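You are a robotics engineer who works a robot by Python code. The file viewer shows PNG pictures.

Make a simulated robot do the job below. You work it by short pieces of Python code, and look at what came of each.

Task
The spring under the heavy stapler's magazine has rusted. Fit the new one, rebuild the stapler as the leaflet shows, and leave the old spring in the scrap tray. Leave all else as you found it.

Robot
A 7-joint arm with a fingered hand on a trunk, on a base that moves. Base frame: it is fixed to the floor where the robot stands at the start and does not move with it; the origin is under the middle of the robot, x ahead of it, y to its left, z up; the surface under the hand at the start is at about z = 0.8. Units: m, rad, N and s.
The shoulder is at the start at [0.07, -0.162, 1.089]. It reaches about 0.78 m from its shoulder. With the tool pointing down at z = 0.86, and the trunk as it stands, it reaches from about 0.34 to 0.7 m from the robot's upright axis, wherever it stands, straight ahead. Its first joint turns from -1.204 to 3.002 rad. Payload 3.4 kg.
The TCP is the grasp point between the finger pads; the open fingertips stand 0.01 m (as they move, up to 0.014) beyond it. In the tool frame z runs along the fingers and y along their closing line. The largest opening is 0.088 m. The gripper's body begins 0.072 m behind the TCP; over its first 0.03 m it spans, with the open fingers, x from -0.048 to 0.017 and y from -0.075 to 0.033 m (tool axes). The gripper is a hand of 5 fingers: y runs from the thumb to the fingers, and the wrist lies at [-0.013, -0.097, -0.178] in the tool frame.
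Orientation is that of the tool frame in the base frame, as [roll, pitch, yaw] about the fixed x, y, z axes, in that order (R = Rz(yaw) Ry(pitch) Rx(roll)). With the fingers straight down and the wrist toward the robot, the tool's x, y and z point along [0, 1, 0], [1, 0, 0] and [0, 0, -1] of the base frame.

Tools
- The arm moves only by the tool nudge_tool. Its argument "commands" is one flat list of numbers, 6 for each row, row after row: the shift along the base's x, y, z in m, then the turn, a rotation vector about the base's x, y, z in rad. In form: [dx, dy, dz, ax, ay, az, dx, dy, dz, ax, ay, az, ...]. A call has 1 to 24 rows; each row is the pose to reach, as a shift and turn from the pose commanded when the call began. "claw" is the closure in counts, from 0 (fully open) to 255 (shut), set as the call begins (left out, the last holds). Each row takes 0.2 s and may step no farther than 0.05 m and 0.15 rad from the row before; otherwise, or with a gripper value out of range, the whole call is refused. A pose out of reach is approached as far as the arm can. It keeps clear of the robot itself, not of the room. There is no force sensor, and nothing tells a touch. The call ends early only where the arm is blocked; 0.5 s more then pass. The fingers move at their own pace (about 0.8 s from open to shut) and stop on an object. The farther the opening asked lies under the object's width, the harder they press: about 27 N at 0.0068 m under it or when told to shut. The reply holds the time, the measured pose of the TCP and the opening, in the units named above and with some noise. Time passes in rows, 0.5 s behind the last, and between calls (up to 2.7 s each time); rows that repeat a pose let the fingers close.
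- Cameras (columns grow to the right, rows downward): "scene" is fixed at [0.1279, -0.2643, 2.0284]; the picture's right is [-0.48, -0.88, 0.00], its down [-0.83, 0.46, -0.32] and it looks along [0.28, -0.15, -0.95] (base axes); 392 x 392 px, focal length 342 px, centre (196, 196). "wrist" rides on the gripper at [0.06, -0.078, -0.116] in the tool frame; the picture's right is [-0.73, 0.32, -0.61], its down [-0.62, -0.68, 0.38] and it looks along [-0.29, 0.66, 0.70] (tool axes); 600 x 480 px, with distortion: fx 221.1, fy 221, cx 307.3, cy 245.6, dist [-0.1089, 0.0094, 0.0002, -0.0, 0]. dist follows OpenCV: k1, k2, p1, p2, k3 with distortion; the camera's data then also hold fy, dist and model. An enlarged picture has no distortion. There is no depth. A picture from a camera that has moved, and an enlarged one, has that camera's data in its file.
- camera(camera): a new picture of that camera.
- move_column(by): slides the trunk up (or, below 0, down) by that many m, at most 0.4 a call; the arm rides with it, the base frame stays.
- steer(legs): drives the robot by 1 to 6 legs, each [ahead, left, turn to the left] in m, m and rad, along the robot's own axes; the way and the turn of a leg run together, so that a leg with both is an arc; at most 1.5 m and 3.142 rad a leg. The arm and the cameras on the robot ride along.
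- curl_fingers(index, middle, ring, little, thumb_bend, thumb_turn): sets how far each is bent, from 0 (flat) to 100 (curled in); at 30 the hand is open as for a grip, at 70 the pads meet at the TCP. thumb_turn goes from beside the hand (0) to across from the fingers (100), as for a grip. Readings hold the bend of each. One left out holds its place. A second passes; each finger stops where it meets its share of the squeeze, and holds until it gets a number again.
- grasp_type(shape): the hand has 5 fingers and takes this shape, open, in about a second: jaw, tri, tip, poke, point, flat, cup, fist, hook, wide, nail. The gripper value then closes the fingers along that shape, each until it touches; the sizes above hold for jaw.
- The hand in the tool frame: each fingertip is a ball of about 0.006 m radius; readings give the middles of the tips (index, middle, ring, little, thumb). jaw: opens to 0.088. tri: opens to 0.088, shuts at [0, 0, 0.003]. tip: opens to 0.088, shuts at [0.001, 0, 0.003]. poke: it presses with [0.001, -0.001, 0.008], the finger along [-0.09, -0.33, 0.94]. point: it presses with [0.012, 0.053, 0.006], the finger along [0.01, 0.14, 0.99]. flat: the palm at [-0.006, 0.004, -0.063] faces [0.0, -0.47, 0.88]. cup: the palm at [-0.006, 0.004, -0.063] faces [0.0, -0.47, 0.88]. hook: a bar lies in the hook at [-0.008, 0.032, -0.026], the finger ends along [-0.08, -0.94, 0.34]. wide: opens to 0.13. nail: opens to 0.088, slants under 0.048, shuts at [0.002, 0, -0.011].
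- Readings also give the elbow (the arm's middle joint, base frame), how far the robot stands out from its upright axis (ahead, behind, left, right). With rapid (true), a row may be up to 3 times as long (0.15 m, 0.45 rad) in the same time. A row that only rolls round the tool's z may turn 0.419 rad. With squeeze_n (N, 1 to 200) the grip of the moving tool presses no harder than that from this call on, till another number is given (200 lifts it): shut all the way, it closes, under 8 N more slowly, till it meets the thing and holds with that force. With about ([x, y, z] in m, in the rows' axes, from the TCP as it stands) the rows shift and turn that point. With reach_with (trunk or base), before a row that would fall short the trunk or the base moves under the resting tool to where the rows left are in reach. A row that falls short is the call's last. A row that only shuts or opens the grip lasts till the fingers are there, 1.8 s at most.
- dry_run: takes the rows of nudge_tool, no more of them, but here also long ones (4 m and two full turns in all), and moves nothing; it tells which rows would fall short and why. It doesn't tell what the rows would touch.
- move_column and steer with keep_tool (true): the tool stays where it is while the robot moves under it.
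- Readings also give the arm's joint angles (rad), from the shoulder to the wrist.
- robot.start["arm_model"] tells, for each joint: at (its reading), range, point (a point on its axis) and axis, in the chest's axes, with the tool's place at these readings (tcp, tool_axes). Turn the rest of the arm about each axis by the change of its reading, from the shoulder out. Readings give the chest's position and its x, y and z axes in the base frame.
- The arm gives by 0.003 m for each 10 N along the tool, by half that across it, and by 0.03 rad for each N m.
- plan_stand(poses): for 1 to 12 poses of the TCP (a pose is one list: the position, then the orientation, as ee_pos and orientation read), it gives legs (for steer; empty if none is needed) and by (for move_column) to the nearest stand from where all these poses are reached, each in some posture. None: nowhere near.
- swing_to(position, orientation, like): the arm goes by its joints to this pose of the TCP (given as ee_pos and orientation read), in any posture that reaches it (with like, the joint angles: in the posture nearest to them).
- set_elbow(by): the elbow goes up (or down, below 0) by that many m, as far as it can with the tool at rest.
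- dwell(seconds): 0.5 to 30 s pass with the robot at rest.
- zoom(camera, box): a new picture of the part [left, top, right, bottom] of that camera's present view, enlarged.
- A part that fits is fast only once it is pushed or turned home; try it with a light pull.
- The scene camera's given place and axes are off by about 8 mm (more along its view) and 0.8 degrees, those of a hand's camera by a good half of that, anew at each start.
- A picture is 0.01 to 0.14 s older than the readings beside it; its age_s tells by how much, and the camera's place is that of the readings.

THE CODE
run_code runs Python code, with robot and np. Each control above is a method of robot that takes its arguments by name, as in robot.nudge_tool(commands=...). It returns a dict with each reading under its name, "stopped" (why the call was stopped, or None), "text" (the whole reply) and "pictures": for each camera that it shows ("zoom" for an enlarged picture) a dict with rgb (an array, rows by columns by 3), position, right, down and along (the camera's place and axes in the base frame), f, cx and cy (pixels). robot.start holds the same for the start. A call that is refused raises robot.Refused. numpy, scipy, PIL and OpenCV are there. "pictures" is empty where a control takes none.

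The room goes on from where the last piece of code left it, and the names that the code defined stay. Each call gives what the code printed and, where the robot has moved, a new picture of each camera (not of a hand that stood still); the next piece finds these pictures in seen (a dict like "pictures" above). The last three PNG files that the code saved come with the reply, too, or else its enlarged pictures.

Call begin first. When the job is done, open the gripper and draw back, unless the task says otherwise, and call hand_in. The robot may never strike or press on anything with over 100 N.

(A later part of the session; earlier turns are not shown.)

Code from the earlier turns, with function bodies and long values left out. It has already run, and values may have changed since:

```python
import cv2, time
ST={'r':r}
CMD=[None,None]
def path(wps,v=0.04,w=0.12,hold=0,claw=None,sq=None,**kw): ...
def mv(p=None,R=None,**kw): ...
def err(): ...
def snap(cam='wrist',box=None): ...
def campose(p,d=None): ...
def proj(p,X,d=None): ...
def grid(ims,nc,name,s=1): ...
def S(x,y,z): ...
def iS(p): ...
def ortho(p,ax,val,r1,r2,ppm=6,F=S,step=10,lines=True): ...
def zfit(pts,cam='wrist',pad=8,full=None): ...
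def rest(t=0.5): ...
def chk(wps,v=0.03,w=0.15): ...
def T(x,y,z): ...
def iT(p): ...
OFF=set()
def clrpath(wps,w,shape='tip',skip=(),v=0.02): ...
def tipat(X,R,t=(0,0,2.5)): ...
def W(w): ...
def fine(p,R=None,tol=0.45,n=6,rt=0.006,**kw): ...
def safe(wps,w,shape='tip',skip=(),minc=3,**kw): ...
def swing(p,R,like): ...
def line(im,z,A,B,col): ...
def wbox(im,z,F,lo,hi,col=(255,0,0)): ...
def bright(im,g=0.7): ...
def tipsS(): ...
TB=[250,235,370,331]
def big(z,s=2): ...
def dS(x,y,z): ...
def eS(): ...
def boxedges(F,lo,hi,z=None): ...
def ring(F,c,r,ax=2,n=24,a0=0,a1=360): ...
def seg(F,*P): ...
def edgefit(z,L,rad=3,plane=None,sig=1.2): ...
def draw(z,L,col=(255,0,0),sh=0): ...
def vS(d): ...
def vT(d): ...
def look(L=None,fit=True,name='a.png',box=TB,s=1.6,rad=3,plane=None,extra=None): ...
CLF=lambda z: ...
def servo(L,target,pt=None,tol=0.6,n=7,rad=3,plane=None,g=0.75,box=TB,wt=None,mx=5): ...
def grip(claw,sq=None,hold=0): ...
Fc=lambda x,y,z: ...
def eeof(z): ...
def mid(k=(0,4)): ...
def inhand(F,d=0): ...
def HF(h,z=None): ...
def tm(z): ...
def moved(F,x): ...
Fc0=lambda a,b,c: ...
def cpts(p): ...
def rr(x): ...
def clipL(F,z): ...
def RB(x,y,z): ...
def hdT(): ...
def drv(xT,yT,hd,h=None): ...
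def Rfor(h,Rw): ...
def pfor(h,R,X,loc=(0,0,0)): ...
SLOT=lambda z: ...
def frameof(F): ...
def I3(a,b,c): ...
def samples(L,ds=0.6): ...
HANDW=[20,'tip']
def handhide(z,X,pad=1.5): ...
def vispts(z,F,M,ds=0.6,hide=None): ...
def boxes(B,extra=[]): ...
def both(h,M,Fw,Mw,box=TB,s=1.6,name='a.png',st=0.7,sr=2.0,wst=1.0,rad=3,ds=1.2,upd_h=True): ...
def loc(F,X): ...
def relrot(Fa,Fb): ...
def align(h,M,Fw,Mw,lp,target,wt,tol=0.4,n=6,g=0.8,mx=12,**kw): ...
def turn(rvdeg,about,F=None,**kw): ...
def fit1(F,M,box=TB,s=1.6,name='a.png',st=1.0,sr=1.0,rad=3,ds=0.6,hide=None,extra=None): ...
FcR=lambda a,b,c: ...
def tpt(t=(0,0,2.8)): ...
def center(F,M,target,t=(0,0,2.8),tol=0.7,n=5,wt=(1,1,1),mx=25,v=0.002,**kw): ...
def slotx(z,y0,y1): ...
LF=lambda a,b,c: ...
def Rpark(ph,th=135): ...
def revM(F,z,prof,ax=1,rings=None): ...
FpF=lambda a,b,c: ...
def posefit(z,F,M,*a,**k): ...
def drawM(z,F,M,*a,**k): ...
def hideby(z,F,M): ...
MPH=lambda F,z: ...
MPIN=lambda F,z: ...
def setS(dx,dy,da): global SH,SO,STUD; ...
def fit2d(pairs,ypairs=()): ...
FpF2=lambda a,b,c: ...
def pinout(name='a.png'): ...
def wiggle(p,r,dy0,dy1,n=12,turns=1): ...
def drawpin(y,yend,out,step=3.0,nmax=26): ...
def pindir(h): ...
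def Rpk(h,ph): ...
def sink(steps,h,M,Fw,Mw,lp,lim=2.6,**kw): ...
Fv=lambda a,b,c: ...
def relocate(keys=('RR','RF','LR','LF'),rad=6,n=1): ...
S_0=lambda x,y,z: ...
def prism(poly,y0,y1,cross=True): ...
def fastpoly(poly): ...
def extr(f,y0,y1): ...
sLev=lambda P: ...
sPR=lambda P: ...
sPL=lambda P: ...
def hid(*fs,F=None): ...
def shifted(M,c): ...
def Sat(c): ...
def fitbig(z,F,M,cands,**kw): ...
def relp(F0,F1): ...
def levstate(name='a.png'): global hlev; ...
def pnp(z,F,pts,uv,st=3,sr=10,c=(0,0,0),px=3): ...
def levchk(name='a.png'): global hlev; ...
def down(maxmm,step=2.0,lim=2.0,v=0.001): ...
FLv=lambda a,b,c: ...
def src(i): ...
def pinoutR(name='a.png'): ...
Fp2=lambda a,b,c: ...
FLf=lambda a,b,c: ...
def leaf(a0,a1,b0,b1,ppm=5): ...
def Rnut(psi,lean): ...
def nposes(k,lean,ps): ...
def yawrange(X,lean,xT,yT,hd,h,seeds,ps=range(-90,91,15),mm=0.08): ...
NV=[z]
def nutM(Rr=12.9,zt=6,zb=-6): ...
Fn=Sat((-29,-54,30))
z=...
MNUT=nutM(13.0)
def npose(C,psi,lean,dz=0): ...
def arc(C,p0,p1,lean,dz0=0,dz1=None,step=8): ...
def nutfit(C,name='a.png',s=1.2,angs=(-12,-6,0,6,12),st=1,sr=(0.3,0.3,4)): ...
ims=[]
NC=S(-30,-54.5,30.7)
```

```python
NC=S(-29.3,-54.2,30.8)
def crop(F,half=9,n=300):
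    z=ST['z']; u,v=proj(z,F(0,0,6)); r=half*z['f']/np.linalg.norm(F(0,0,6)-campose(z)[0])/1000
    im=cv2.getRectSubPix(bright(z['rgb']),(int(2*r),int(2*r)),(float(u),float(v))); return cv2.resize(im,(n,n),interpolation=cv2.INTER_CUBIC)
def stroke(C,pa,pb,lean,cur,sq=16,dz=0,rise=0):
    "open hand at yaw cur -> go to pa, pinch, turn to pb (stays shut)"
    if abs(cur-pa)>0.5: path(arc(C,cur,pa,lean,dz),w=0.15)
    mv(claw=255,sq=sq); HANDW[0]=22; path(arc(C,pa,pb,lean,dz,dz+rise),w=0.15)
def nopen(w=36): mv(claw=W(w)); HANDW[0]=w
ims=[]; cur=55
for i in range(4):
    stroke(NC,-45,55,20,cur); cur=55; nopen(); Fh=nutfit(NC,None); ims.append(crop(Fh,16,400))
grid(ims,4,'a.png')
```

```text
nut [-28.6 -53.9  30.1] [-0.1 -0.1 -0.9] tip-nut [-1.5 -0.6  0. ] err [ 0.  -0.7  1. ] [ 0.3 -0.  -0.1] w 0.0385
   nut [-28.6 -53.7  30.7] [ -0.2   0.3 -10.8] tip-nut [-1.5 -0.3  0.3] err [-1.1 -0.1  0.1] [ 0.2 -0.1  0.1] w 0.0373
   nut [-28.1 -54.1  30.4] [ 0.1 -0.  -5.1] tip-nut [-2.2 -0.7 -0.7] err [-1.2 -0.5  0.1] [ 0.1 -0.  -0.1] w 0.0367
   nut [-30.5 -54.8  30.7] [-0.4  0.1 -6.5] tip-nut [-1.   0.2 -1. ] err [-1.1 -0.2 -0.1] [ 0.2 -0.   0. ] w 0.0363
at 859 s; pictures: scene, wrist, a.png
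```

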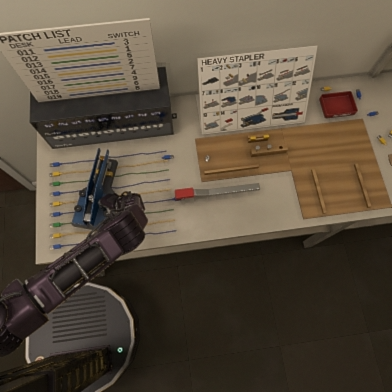

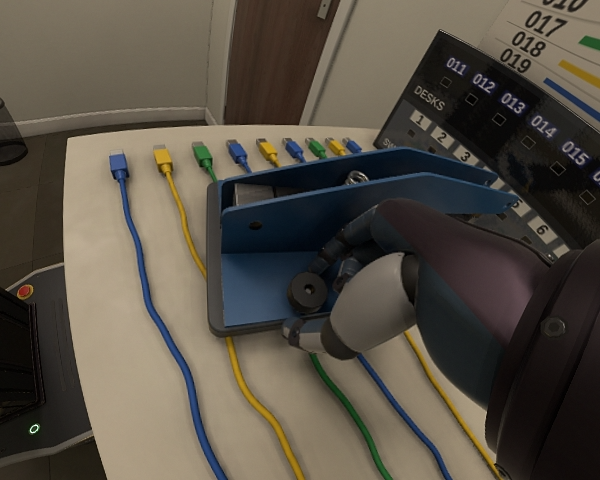

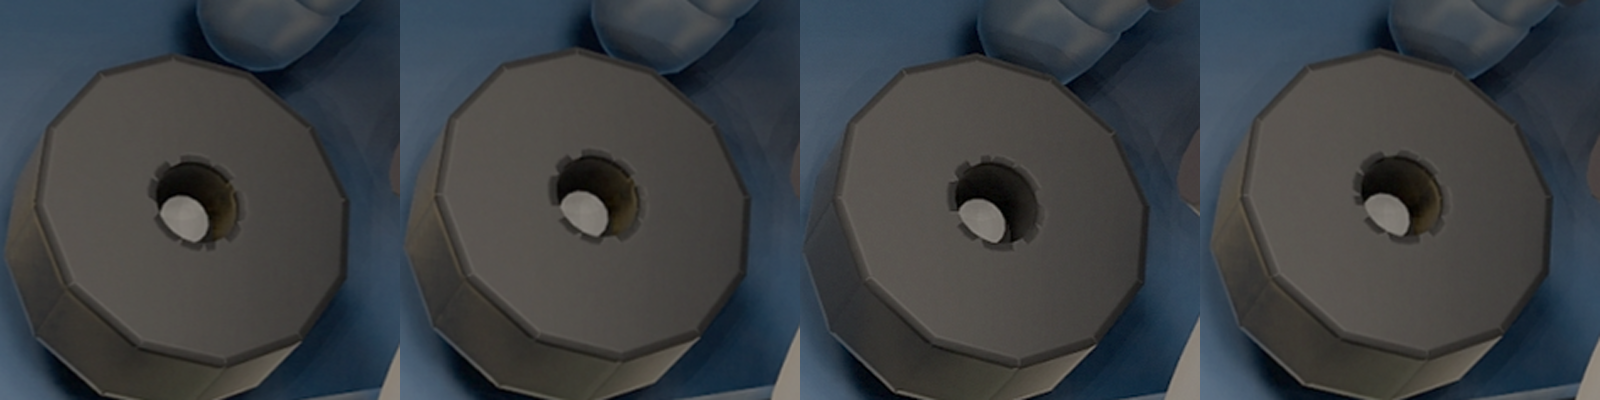

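```python
ims=[]; path(arc(NC,55,10,20),w=0.15); Fh=nutfit(NC,None); ims.append(crop(Fh,16,400))
grip(255,sq=16); HANDW[0]=22; Fh=nutfit(NC,None); ims.append(crop(Fh,16,400))
for dz in (1.5,3.5):
    mv(npose(NC,10,20,dz)[0],v=0.001); Fh=nutfit(NC+[0,0,dz/2000],None); ims.append(crop(Fh,16,400))
grid(ims,4,'a.png')
```

```text
nut [-29.4 -55.   31.2] [-0.1 -0.1 -6.1] tip-nut [-2.7  0.2 -1. ] err [-3.  -0.7 -1.4] [ 0.  -0.2 -0. ] w 0.0365
grip 0.0179 [62.0, 97.0, 98.0, 99.0, 61.0, 100.0] [[-0.0003, 0.0143, 0.0028], [-0.0075, -0.0034, -0.0439], [-0.0001, -0.016, 0.0023]]
   nut [-29.5 -55.4  31.5] [ 0.  -0.1 -7.4] tip-nut [-0.6  1.1 -1.7] err [-1.6  0.2  0.5] [ 0.  -0.2  0.1] w 0.0179
   nut [-29.6 -55.4  31.8] [-0.   0.1 -7.3] tip-nut [-1.   1.  -1.6] err [-2.1  0.2 -0.7] [ 0.  -0.2  0.1] w 0.0174
   nut [-29.9 -53.6  31.6] [ 0.  -0.  -7.9] tip-nut [-0.6  0.9 -0.9] err [ 0.  1. -3.] [ 0.  -0.2  0.1] w 0.0162
at 864 s; pictures: scene, wrist, a.png
```

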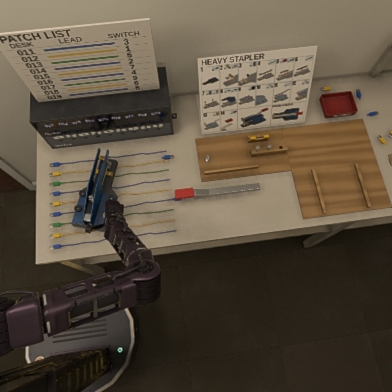

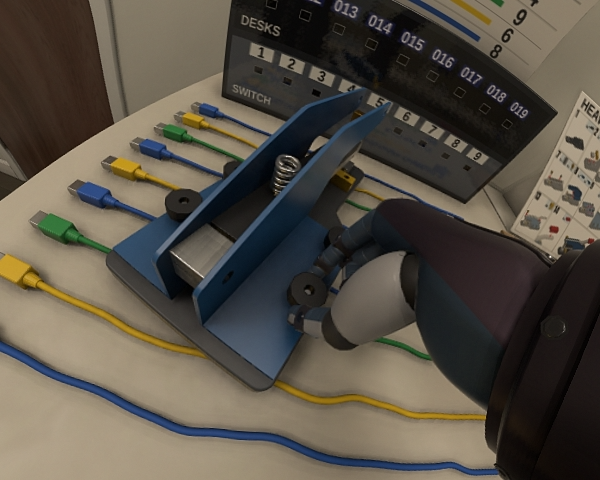

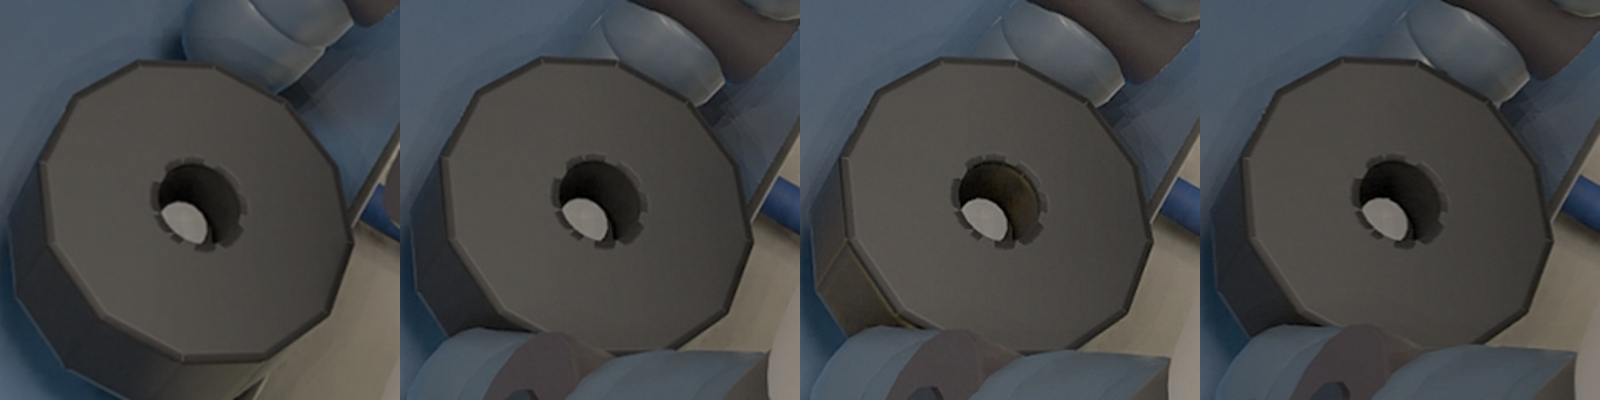

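```python
mv(npose(NC,10,20,0.5)[0],v=0.001); nopen(37); cur=10; ims=[]
NC=S(-29.0,-54.2,32)
def lifttest(C,psi,lean,dz=3):
    mv(npose(C,psi,lean,dz)[0],v=0.0015); Fh=nutfit(C+[0,0,0.001],None); e=(vS(err()[0])[2]+vS(eeof(ST['z'])[0]-CMD[0])[2])/2; return Fh,e
for i in range(4):
    stroke(NC,-45,55,20,cur); cur=55; Fh,e=lifttest(NC,55,20); print(i,'lag',e); ims.append(crop(Fh,16,400))
    if e>-0.8: break
    mv(npose(NC,55,20,0)[0],v=0.003); nopen(37)
grid(ims,4,'a.png')
```

```text
nut [-29.6 -53.1  29.2] [ -0.1  -0.1 -10.6] tip-nut [-1.5 -1.   1.8] err [-1.   1.3 -1.4] [ 0.4  0.1 -0.2] w 0.0186
0 lag -2.55
   nut [-29.6 -54.1  32.8] [-0.1 -0.1 11.1] tip-nut [ 0.5  0.8 -0.2] err [-1.2  0.6 -2.5] [-0.1 -0.  -0.1] w 0.0164
1 lag -2.3
   nut [-28.4 -53.6  30.1] [ -0.    0.2 -12.6] tip-nut [-1.  -1.3  0.8] err [-0.3  0.1 -4. ] [ 0.1 -0.  -0.2] w 0.0194
2 lag -3.9
   nut [-28.  -52.1  31.4] [-0.   0.  -8.5] tip-nut [-1.1 -1.9  1.1] err [-0.3 -0.4 -1.9] [ 0.3 -0.  -0.1] w 0.0179
3 lag -2.05
at 906 s; pictures: scene, wrist, a.png
```

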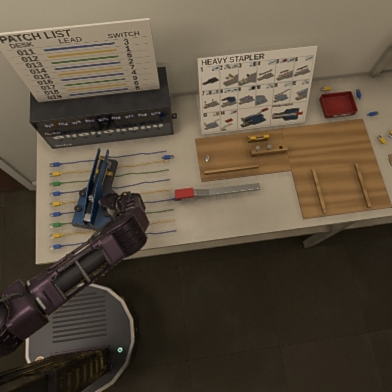

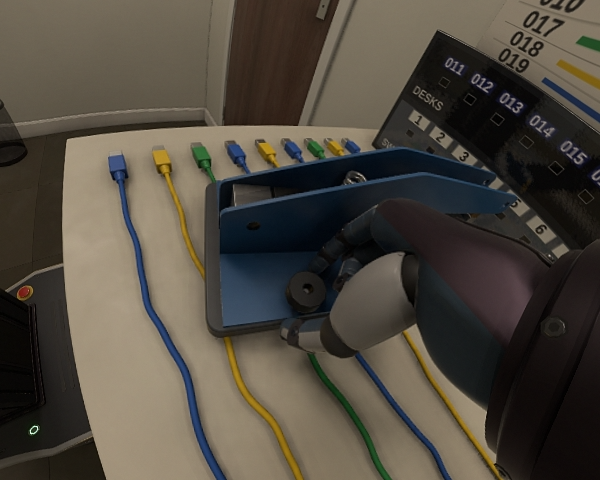

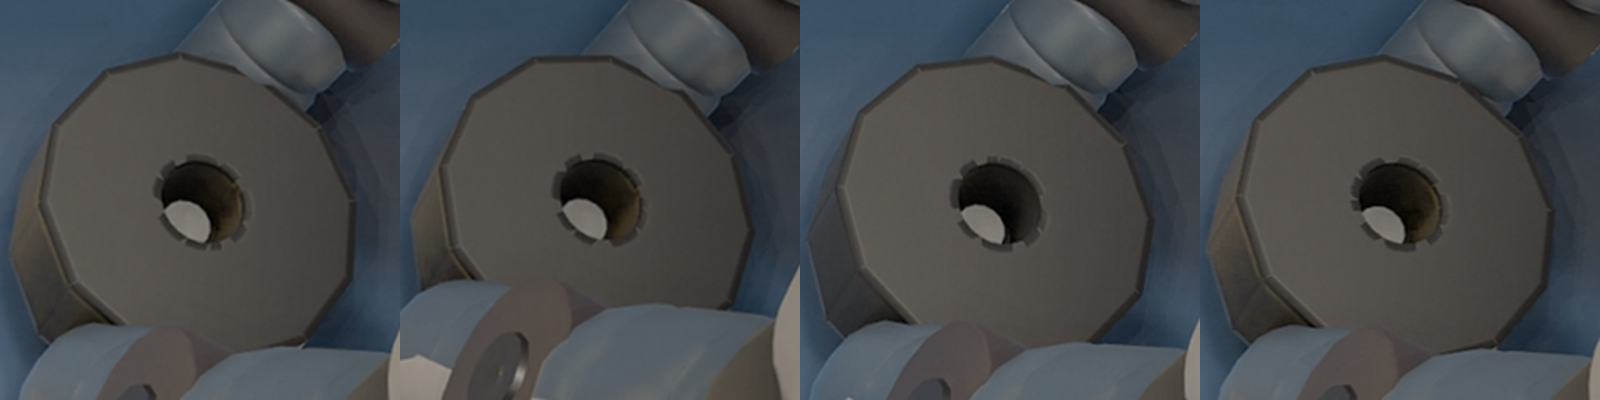

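```python
def studdepth(F,rs=1.85):
    "depth of the stud's end under the nut's top, from where its bright disc lies in the hole"
    z=ST['z']; C=loc(F,campose(z)[0])-[0,0,6]; u=C[:2]/np.linalg.norm(C[:2]); tn=np.linalg.norm(C[:2])/C[2]; v=np.array([-u[1],u[0]])
    t=np.arange(-5,5,0.05); P=np.array([[F(*(u*a+v*b),6) for a in t] for b in (-0.5,0,0.5)]); uv=proj(z,P.reshape(-1,3)).astype(np.float32).reshape(3,-1,2)
    g=cv2.remap(z['rgb'].mean(2).astype(np.float32),uv[...,0],uv[...,1],cv2.INTER_LINEAR).mean(0); dg=np.convolve(np.gradient(g),np.ones(5)/5,'same')
    m=t<-2.2; far=t[m][5:][dg[m][5:].argmin()]; m2=(t>far+0.5)&(t<3.3); e=t[m2][dg[m2].argmax()]
    return round(float((e-(far+3.15)+rs)/tn),1),round(float(far),1)
t0=time.time(); ims=[]; print('now',studdepth(Fh))
NC=S(-28.8,-53.9,32.8); NS=9
for i in range(6):
    stroke(NC,-45,55,20,cur,rise=0.3); cur=55; NC=NC+[0,0,0.0003]; NS+=1
    if i%2:
        Fh,e=lifttest(NC,55,20,2.5); print(NS,'lag',e,studdepth(Fh)); ims.append(crop(Fh,16,400))
        if e>-0.6: break
        mv(npose(NC,55,20,0)[0],v=0.003)
    nopen(37)
grid(ims,4,'a.png'); print(time.time()-t0)
```

```text
now (5.3, -3.3)
   nut [-29.1 -53.7  32.6] [-0.1  0.1  5.6] tip-nut [-0.2 -0.1  0.6] err [-0.4  1.2 -2.3] [-0.1 -0.1  0.1] w 0.0166
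11 lag -2.3499999999999996 (5.7, -3.7)
   nut [-28.5 -53.3  32.3] [ -0.    0.2 -11.5] tip-nut [-1.2 -0.5  1.8] err [-1.   1.4 -1.9] [ 0.1 -0.2 -0.3] w 0.0151
13 lag -2.0 (6.3, -3.2)
   nut [-29.5 -54.6  32.3] [ -0.1   0.2 -11.4] tip-nut [0.4 0.2 0. ] err [ 1.3 -0.1 -1.6] [ 0.  -0.1 -0.3] w 0.0156
15 lag -3.05 (6.6, -3.2)
71.25761795043945
at 968 s; pictures: scene, wrist, a.png
```

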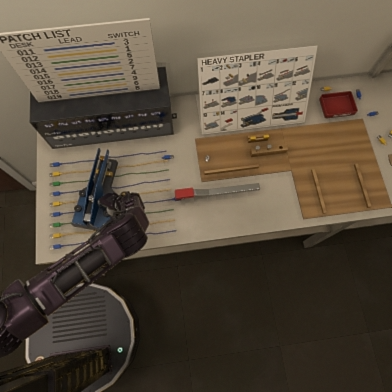

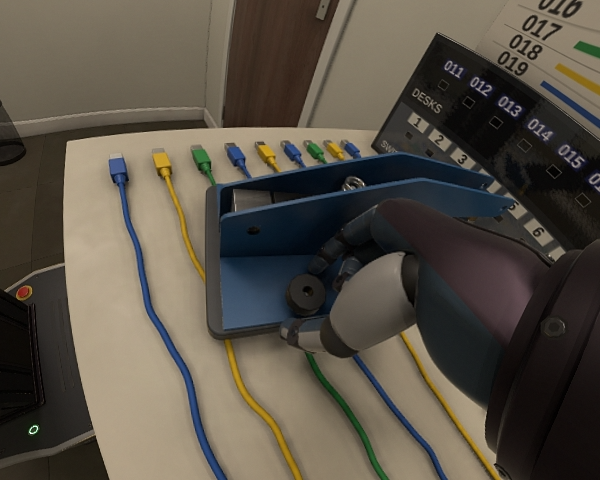

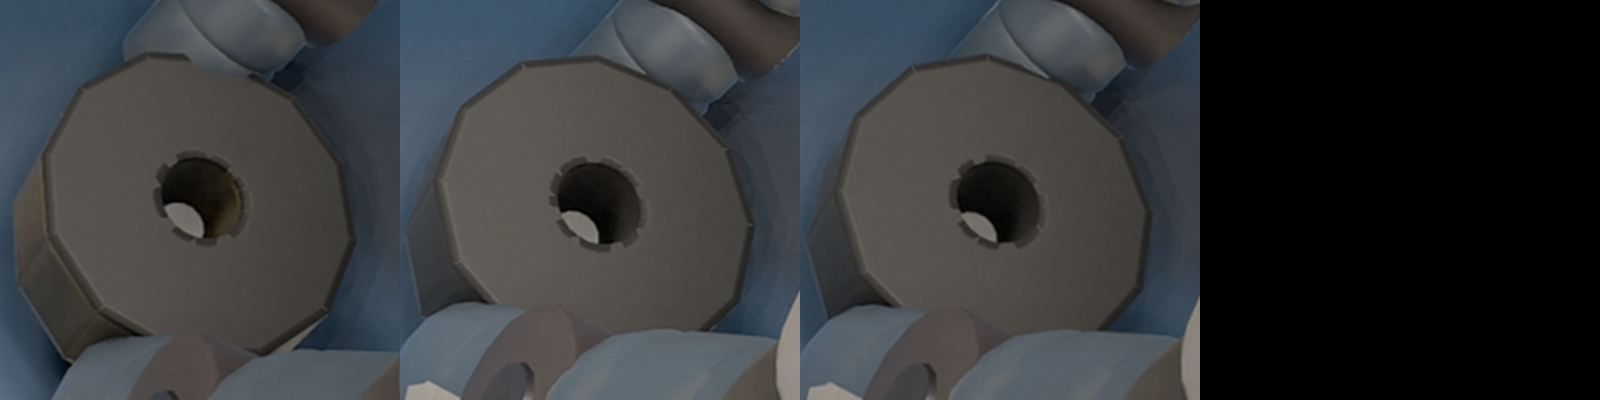

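```python
t0=time.time(); ims=[]
NC=S(-28.8,-53.9,33.2)
def unscrew(n,lean,pa,pb,every=3,rise=0.27):
    global NC,NS,cur,ims
    for i in range(n):
        stroke(NC,pa,pb,lean,cur,rise=rise); cur=pb; NC=NC+[0,0,rise/1000]; NS+=1
        if i%every==every-1:
            Fh,e=lifttest(NC,pb,lean,2.5); print(NS,'lag',round(e,1),studdepth(Fh)); ims.append(crop(Fh,16,400))
            if e>-0.7: return True
            mv(npose(NC,pb,lean,0)[0],v=0.003)
        nopen(37)
    return False
print(chk(arc(NC,55,-50,20)+arc(NC,-50,60,20)),clrpath(arc(NC,55,-50,20)+arc(NC,-50,60,20),37,skip=('nutRR',)))
print(unscrew(9,20,-50,58)); grid(ims,4,'a.png'); print(time.time()-t0)
```

```text
(0.101, 0.957, array([ 1.11,  1.  , -2.09,  1.17, -0.15,  0.61,  1.61])) (5.7, 'index', 'plateR')
   nut [-28.5 -51.9  34.3] [ -0.1   0.2 -10.6] tip-nut [-1.1 -1.4  0.9] err [-1.   1.2 -1.1] [ 0.2 -0.1  0.1] w 0.0182
18 lag -1.1 (8.8, -3.6)
   nut [-27.3 -53.7  34.8] [  0.1   0.3 -11.7] tip-nut [-2.  -0.9  1.2] err [-0.7  1.7 -0.9] [ 0.1  0.2 -0.1] w 0.0178
21 lag -1.0 (8.5, -3.4)
   nut [-27.3 -53.9  35.6] [ -0.1   0.1 -13.7] tip-nut [-1.9 -0.3  1.7] err [-1.8 -0.7 -0.2] [-0.   0.1 -0.2] w 0.0183
24 lag -0.4 (7.7, -3.1)
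True
198.80336546897888
at 1060 s; pictures: scene, wrist, a.png
```

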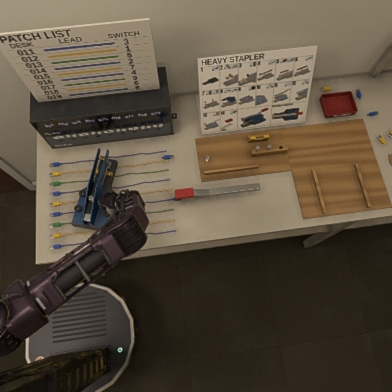

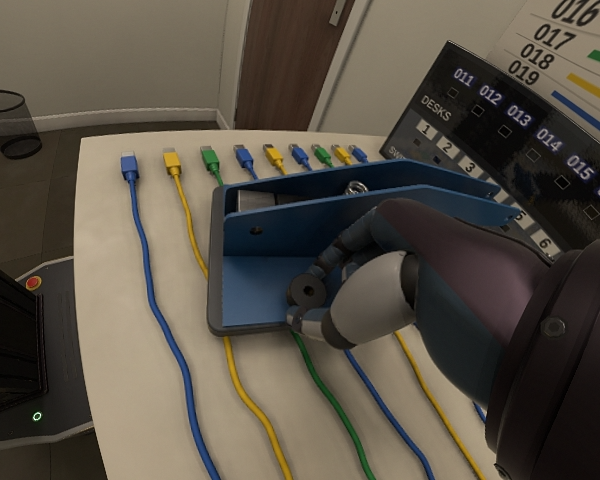

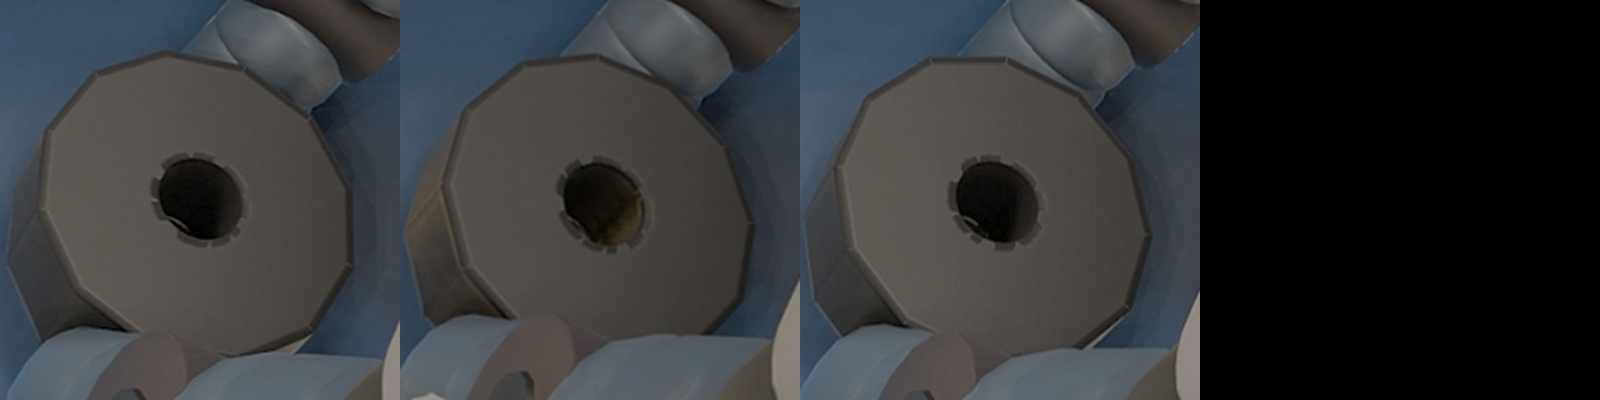

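```python
ims=[]
for dz in (3,4,8):
    mv(CMD[0]+[0,0,dz/1000],v=0.0015); Fh=nutfit(tpt() if 0 else CMD[0]+CMD[1]@[0,0,0.0025],None); ims.append(ST['raw'])
    if vS(err()[0])[2]<-2.5: break
grid(ims,2,'a.png')
```

```text
nut [-28.4 -53.4  39.2] [0.  0.2 8.4] tip-nut [-1.6 -0.2  1.5] err [-1.3 -0.4  0. ] [-0.   0.1 -0.2] w 0.0183
   nut [-27.  -53.8  44.3] [ -0.1   0.2 -14.1] tip-nut [-1.9 -0.3  1.7] err [-1.2  0.9  0.1] [-0.   0.1 -0.2] w 0.0183
   nut [-29.5 -53.8  51.5] [-0.1 -0.1 11.9] tip-nut [-1.1  0.3  0.5] err [ 0.   0.5 -1.2] [-0.   0.1 -0.2] w 0.0183
at 1064 s; pictures: scene, wrist, a.png
```

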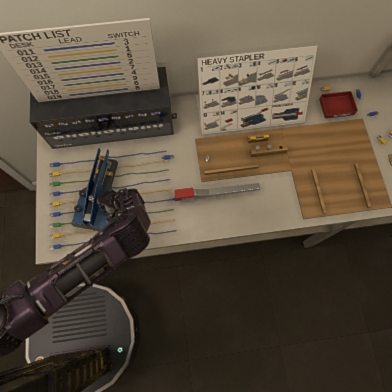

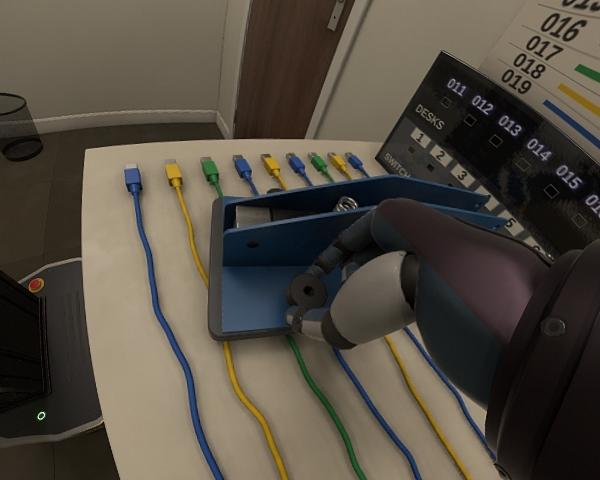

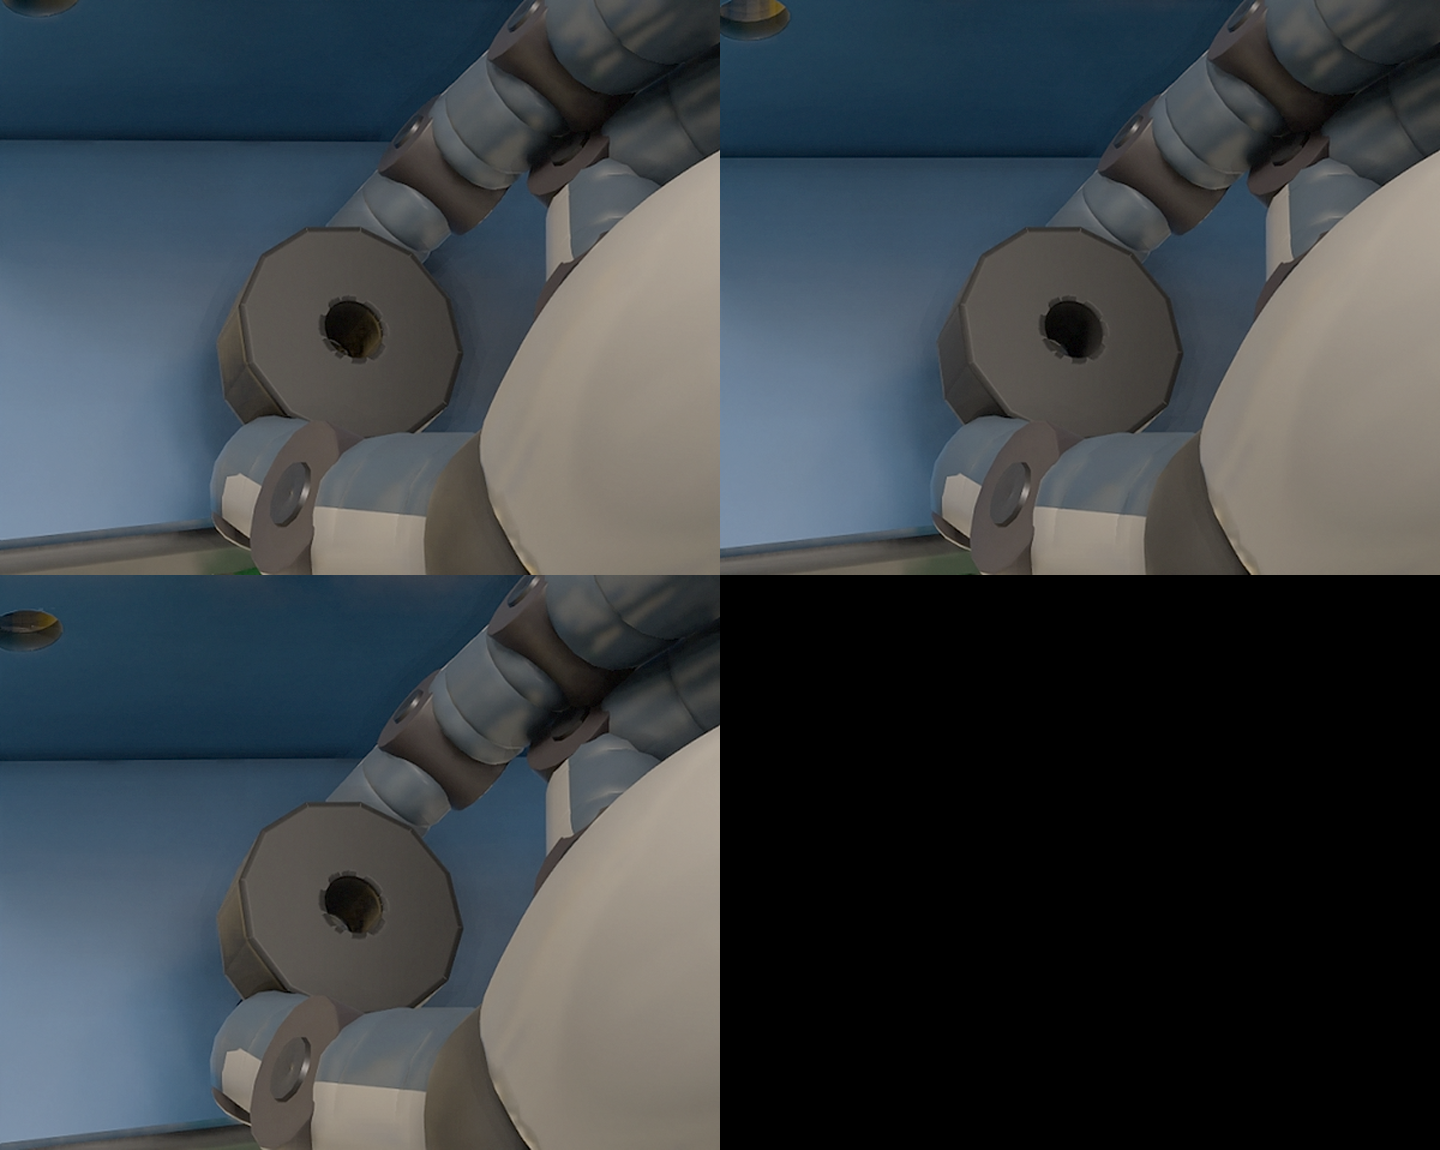

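```python
w=[npose(S(-29,-60,75),58,20),npose(T(600,-30,80),18,20)]; print(chk(w)); safe(w,22); rest()
f=snap(); z=zfit([T(520,-130,0),T(720,-130,0),T(520,60,0),T(720,60,0)],full=f,pad=0)
grid([ortho(z,'z',2,(490,760),(-180,80),3.5,T,step=20)],1,'a.png')
```

```text
(0.431, 0.999, array([ 1.01,  1.34, -1.85,  1.49, -0.29,  0.14,  2.15]))
at 1067 s; pictures: scene, wrist, a.png
```

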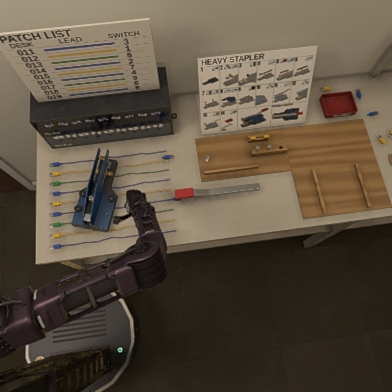

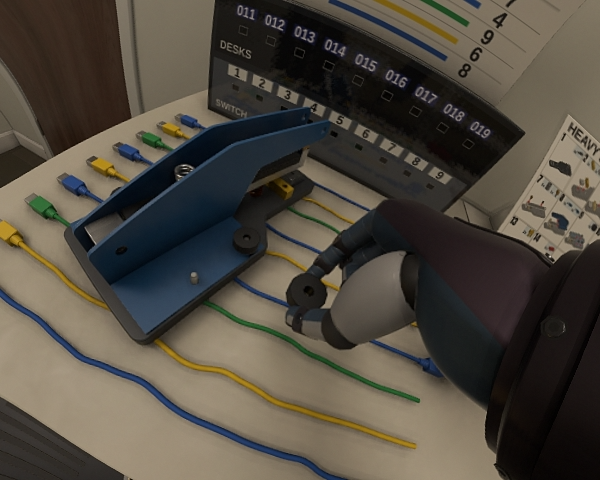

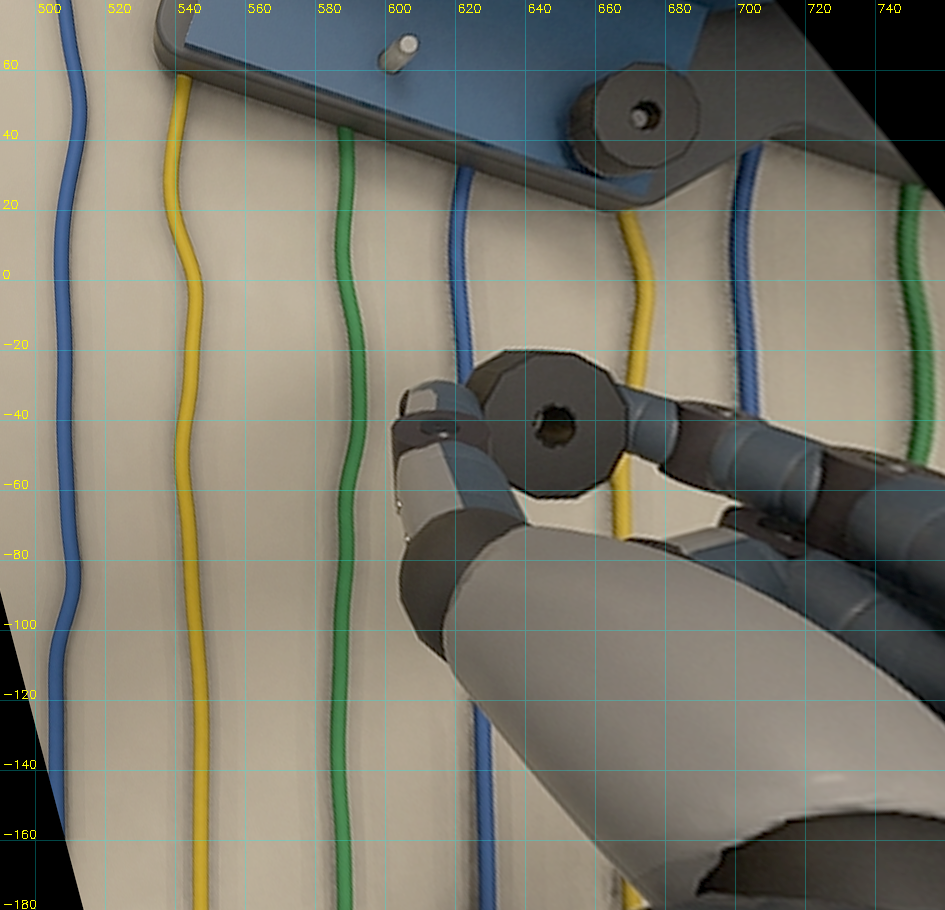

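```python
NP={'RR':(566,-50)}
def setnut(k,psi,lean):
    x,y=NP[k]; w=[npose(T(x,y,45),psi,lean),npose(T(x,y,15),psi,lean)]; print(chk(w)); safe(w,22,v=0.015); rest()
    down(10,step=1.5,lim=1.4)
setnut('RR',18,20); Fh=nutfit(CMD[0]+CMD[1]@[0,0,0.0025],'a.png'); print(iT(Fh(0,0,0)))
```

```text
(0.748, 0.939, array([ 0.58,  1.23, -1.53,  1.26,  0.23,  0.26,  1.54]))
   down 1.5 lag -0.1 (start -0.1 ) z 15.8
   down 3.0 lag -0.3 (start -0.1 ) z 14.1
   down 4.5 lag -1.2 (start -0.1 ) z 11.6
   down 6.0 lag 0.6 (start -0.1 ) z 12.0
   down 7.5 lag 0.7 (start -0.1 ) z 10.5
   down 9.0 lag 1.3 (start -0.1 ) z 9.6
   nut [ -24.6 -161.7    8.8] [ 0.  -0.2  3.6] tip-nut [-0.8  0.  -0.9] err [-0.7 -0.   0.5] [-0.2 -0.1 -0.3] w 0.0194
[565.3728 -49.9569   8.7936]
at 1074 s; pictures: scene, wrist, a.png
```

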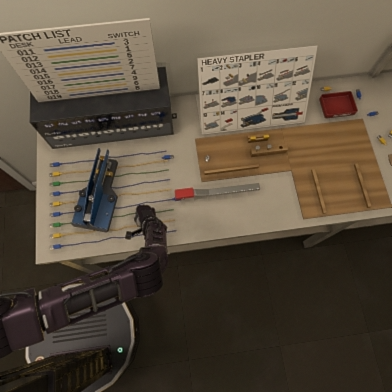

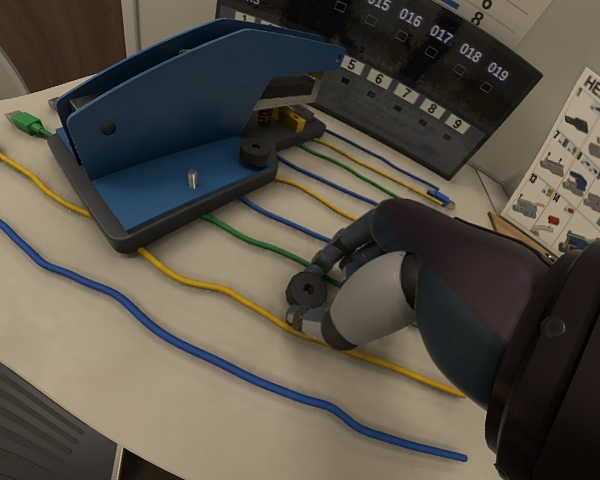

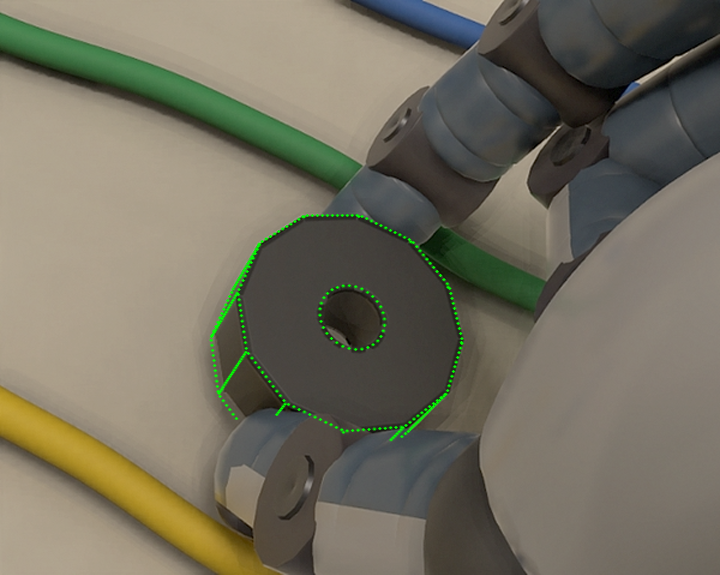

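```python
down(1.5,step=1.5,lim=1.4); nopen(36); mv(CMD[0]+[0,0,0.015],v=0.004); Fh=nutfit(T(566,-50,9),'a.png'); print(iT(Fh(0,0,0))); NP['RR']=tuple(iT(Fh(0,0,0))[:2]); OFF.add('nutRR')
safe([npose(T(566,-50,60),18,20),npose(S(29,-56,60),18,20),npose(S(29,-54,46),18,20)],36); rest(); Fh=nutfit(S(29,-54,30.5),'b.png'); print(studdepth(Fh))
NC=S(29,-54,30.5); print(chk(arc(NC,18,-50,20)+arc(NC,-50,58,20)),clrpath(arc(NC,18,-50,20)+arc(NC,-50,58,20),37,skip=('nutRF',)))
```

```text
down 1.5 lag 2.7 (start 1.3 ) z 9.5
   nut [ -22.1 -161.2    9.3] [-0.2  0.2  0.9] tip-nut [-2.4 -0.2  9. ] err [-0.9 -0.4  0.2] [-0.1  0.  -0.2] w 0.0364
[567.8646 -50.3074   9.2693]
   nut [ 28.1 -53.4  29.5] [ 0.1  0.4 -0.7] tip-nut [-0.2  1.8 15.3] err [-0.5  0.1 -0.8] [-0.1  0.  -0.2] w 0.0368
(3.1, -3.8)
(0.184, 0.954, array([ 1.02,  0.83, -1.92,  0.75, -0.22,  0.84,  1.68])) (4.0, 'index', 'plateR')
at 1079 s; pictures: scene, wrist, a.png, b.png
```

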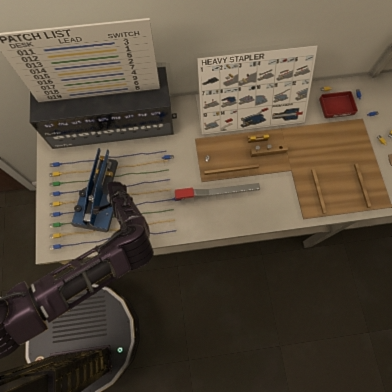

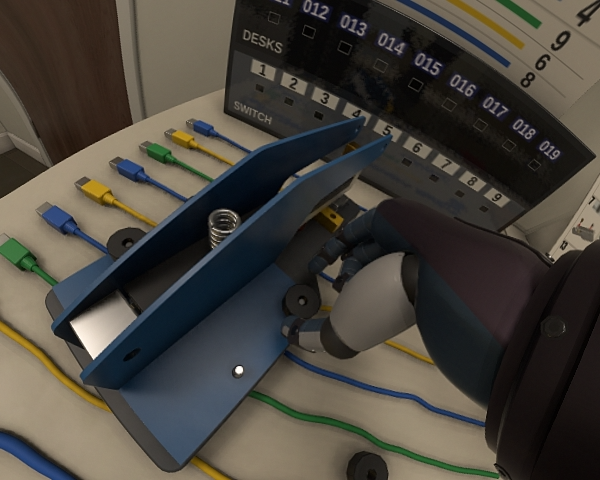

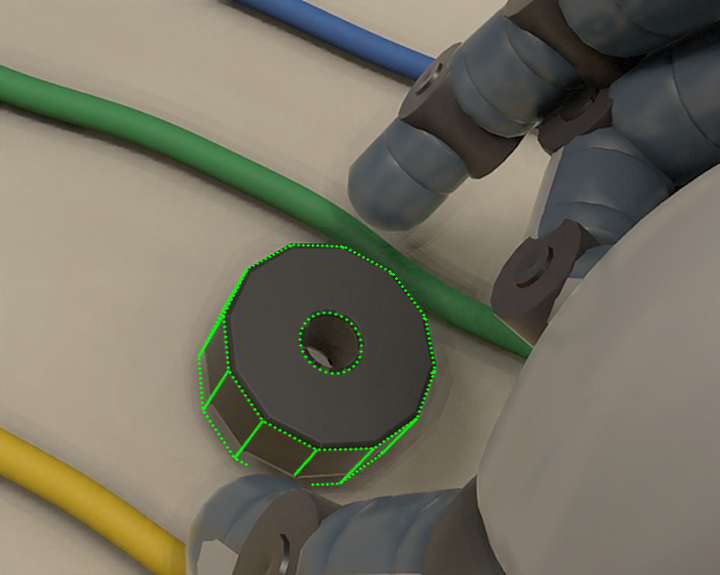

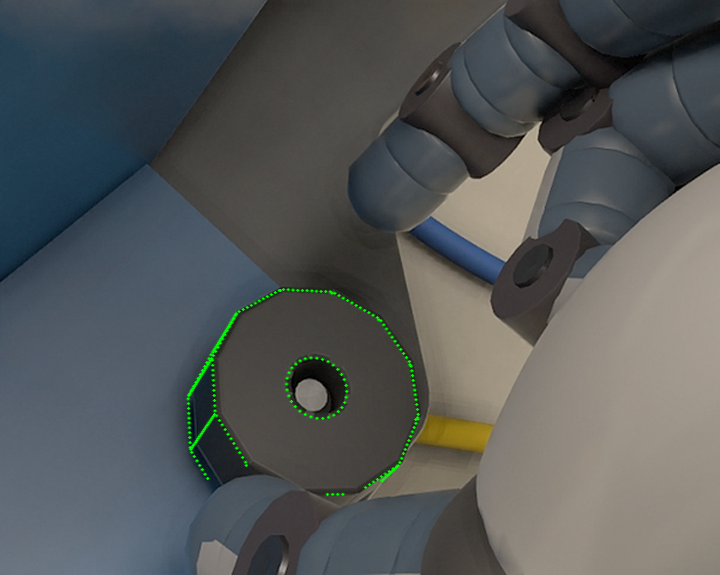

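```python
t0=time.time(); ims=[]; NC=S(28.8,-53.8,30.0); NS=0; cur=18
safe([npose(NC,18,20)],37,skip=('nutRF',),v=0.005,claw=W(37))
print(unscrew(10,20,-48,55,every=5,rise=0.25)); grid(ims,4,'a.png'); print(time.time()-t0)
```

```text
nut [ 29.8 -53.6  29.8] [-0.1  0.2  7.1] tip-nut [-1.6 -0.2  1. ] err [-1.3 -0.5 -2.1] [ 0.3 -0.3 -0.2] w 0.0162
5 lag -2.4 (4.3, -3.5)
   nut [ 30.7 -54.   30.4] [ -0.    0.1 -10.8] tip-nut [-2.2 -0.8  1.1] err [-0.3 -0.2 -2.4] [-0.1 -0.1 -0. ] w 0.0194
10 lag -2.8 (5.8, -3.3)
False
101.39747476577759
at 1177 s; pictures: scene, wrist, a.png
```

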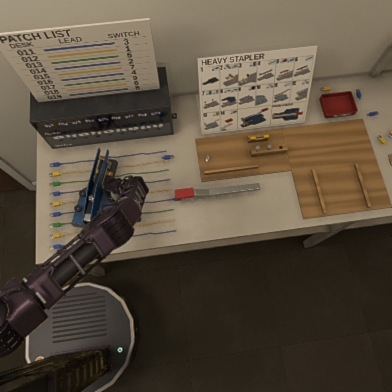

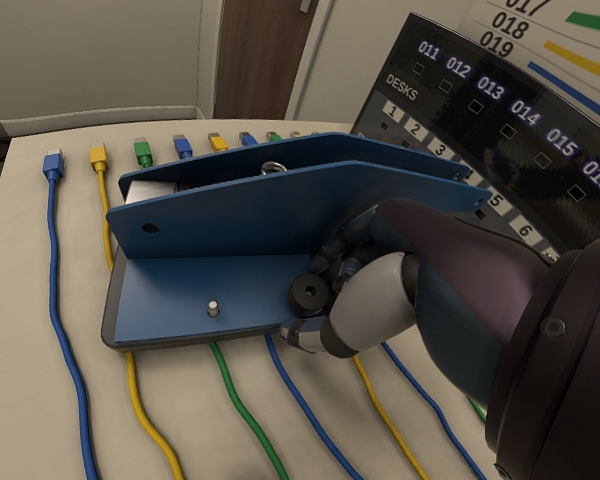

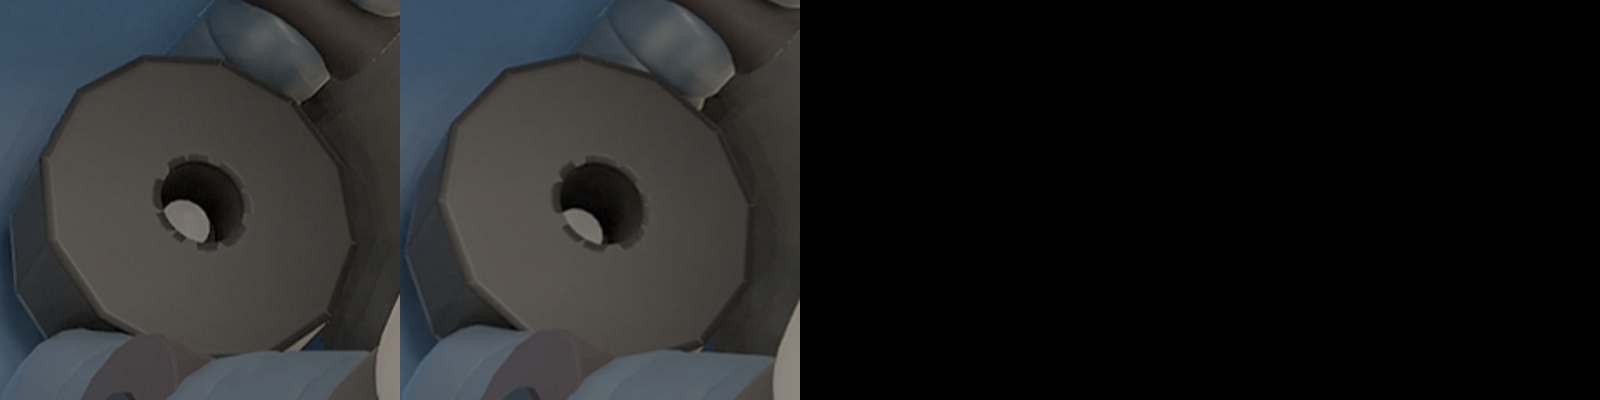

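```python
ims=[]; NC=NC+dS(0.6,0,0)
unscrew(3,20,-48,55,every=5,rise=0.25)
for i in range(6):
    unscrew(1,20,-48,55,every=1,rise=0.25) 
    if HANDW[0]==22: break
    if studdepth(nutfit(NC,None))[0]>20: break
    if NS>=19: break
grid(ims,3,'a.png')
```

```text
nut [ 29.7 -52.4  31.9] [-0.1  0.1 -6.2] tip-nut [-4.1  1.7  1.5] err [-4.1  2.7 -1.5] [ 0.1 -0.2  0.1] w 0.0152
14 lag -1.9 (6.9, -3.4)
   nut [ 30.5 -53.1  33.1] [-0.2 -0.2 -5.5] tip-nut [-1.2  0.5 -1.6] err [-1.1  0.4 -0.2] [ 0.  -0.2  0.1] w 0.0385
   nut [ 29.9 -53.2  33.3] [-0.   0.2  7.3] tip-nut [-0.  -0.6 -0.1] err [ 0.2  0.1 -2.2] [-0.1 -0.   0.1] w 0.0182
15 lag -2.5 (7.0, -3.6)
   nut [ 30.2 -53.1  32.5] [-0.2 -0.1  6.9] tip-nut [-1.5 -0.9 -0.2] err [-0.9  0.2 -1.6] [-0.1 -0.  -0.2] w 0.037
   nut [ 28.7 -52.7  33. ] [ -0.1  -0.  -14.6] tip-nut [-0.5 -2.1  0.4] err [-0.6 -0.2 -0.6] [ 0.2 -0.2  0.1] w 0.0169
16 lag -1.7 (8.2, -3.4)
   nut [ 29.3 -53.2  31.8] [-0.1 -0.  -9.3] tip-nut [-0.5 -1.4 -0.2] err [-1.1 -0.2 -2.1] [ 0.2 -0.3 -0. ] w 0.0361
   nut [ 30.7 -54.8  33.9] [-0.  -0.1 -4.9] tip-nut [-4.9  3.2  2.1] err [-3.3  3.4  0.6] [0.5 0.1 0. ] w 0.0164
17 lag 0.1 (7.3, -4.4)
at 1243 s; pictures: scene, wrist, a.png
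```

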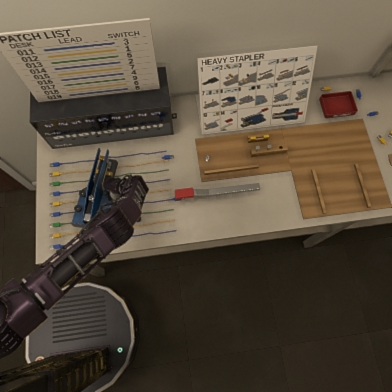

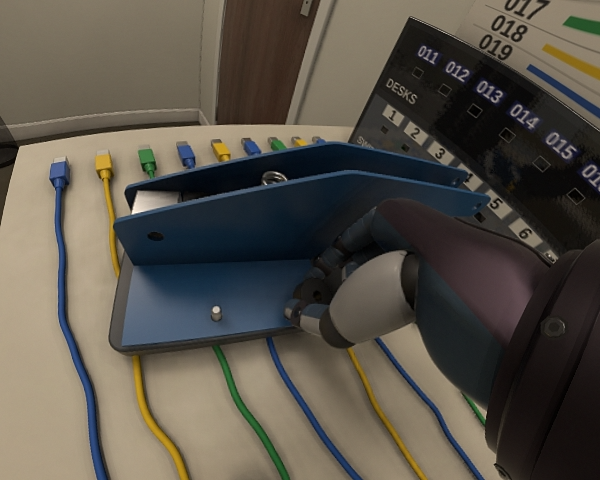

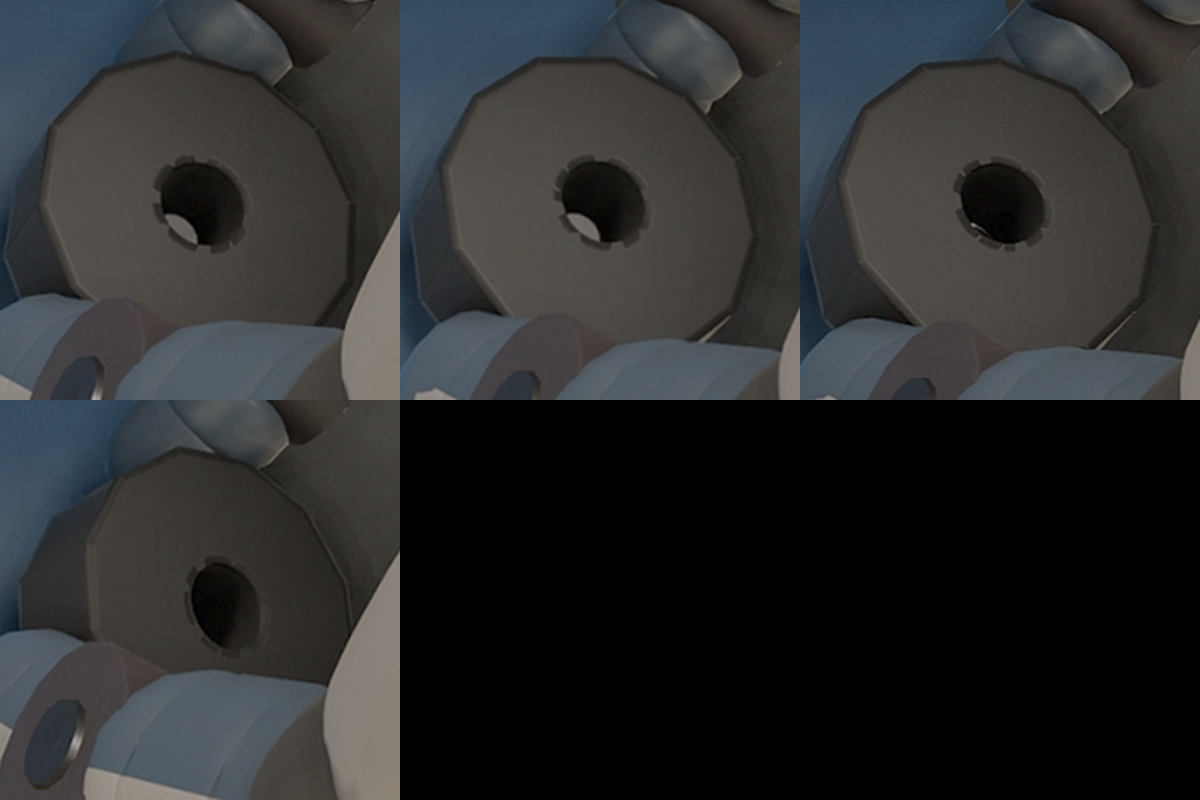

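```python
z=snap('wrist',TB); ST['z']=z; F0=Sat((30,-54,34))
Fh=fitbig(z,F0,MNUT,[(dx,dy,0,a,b,c) for dx,dy in [(0,0),(2,-2)] for a,b in [(15,15),(20,0),(0,20),(10,10)] for c in (-10,0,10)],st=2,sr=8,rad=2); print(relp(S,Fh),vS(tpt()-Fh(0,0,0)),ST['r']['fingertips'])
zb=big(z,1.5); r=zb['rgb'].copy(); drawM(zb,Fh,MNUT); draw(zb,ring(S,(29,-54,33.8),1.9)); grid([r,zb['rgb']],2,'a.png')
```

```text
(array([ 30.2, -55.3,  35.8]), array([10.7, 13.7,  8.3])) [-4.4  3.7  0.2] [[-0.0004, 0.0127, 0.0027], [-0.0075, -0.0021, -0.049], [-0.0206, -0.0038, -0.0548], [-0.0311, -0.0048, -0.0585], [0.0029, -0.014, 0.0019]]
at 1243 s; pictures: a.png
```

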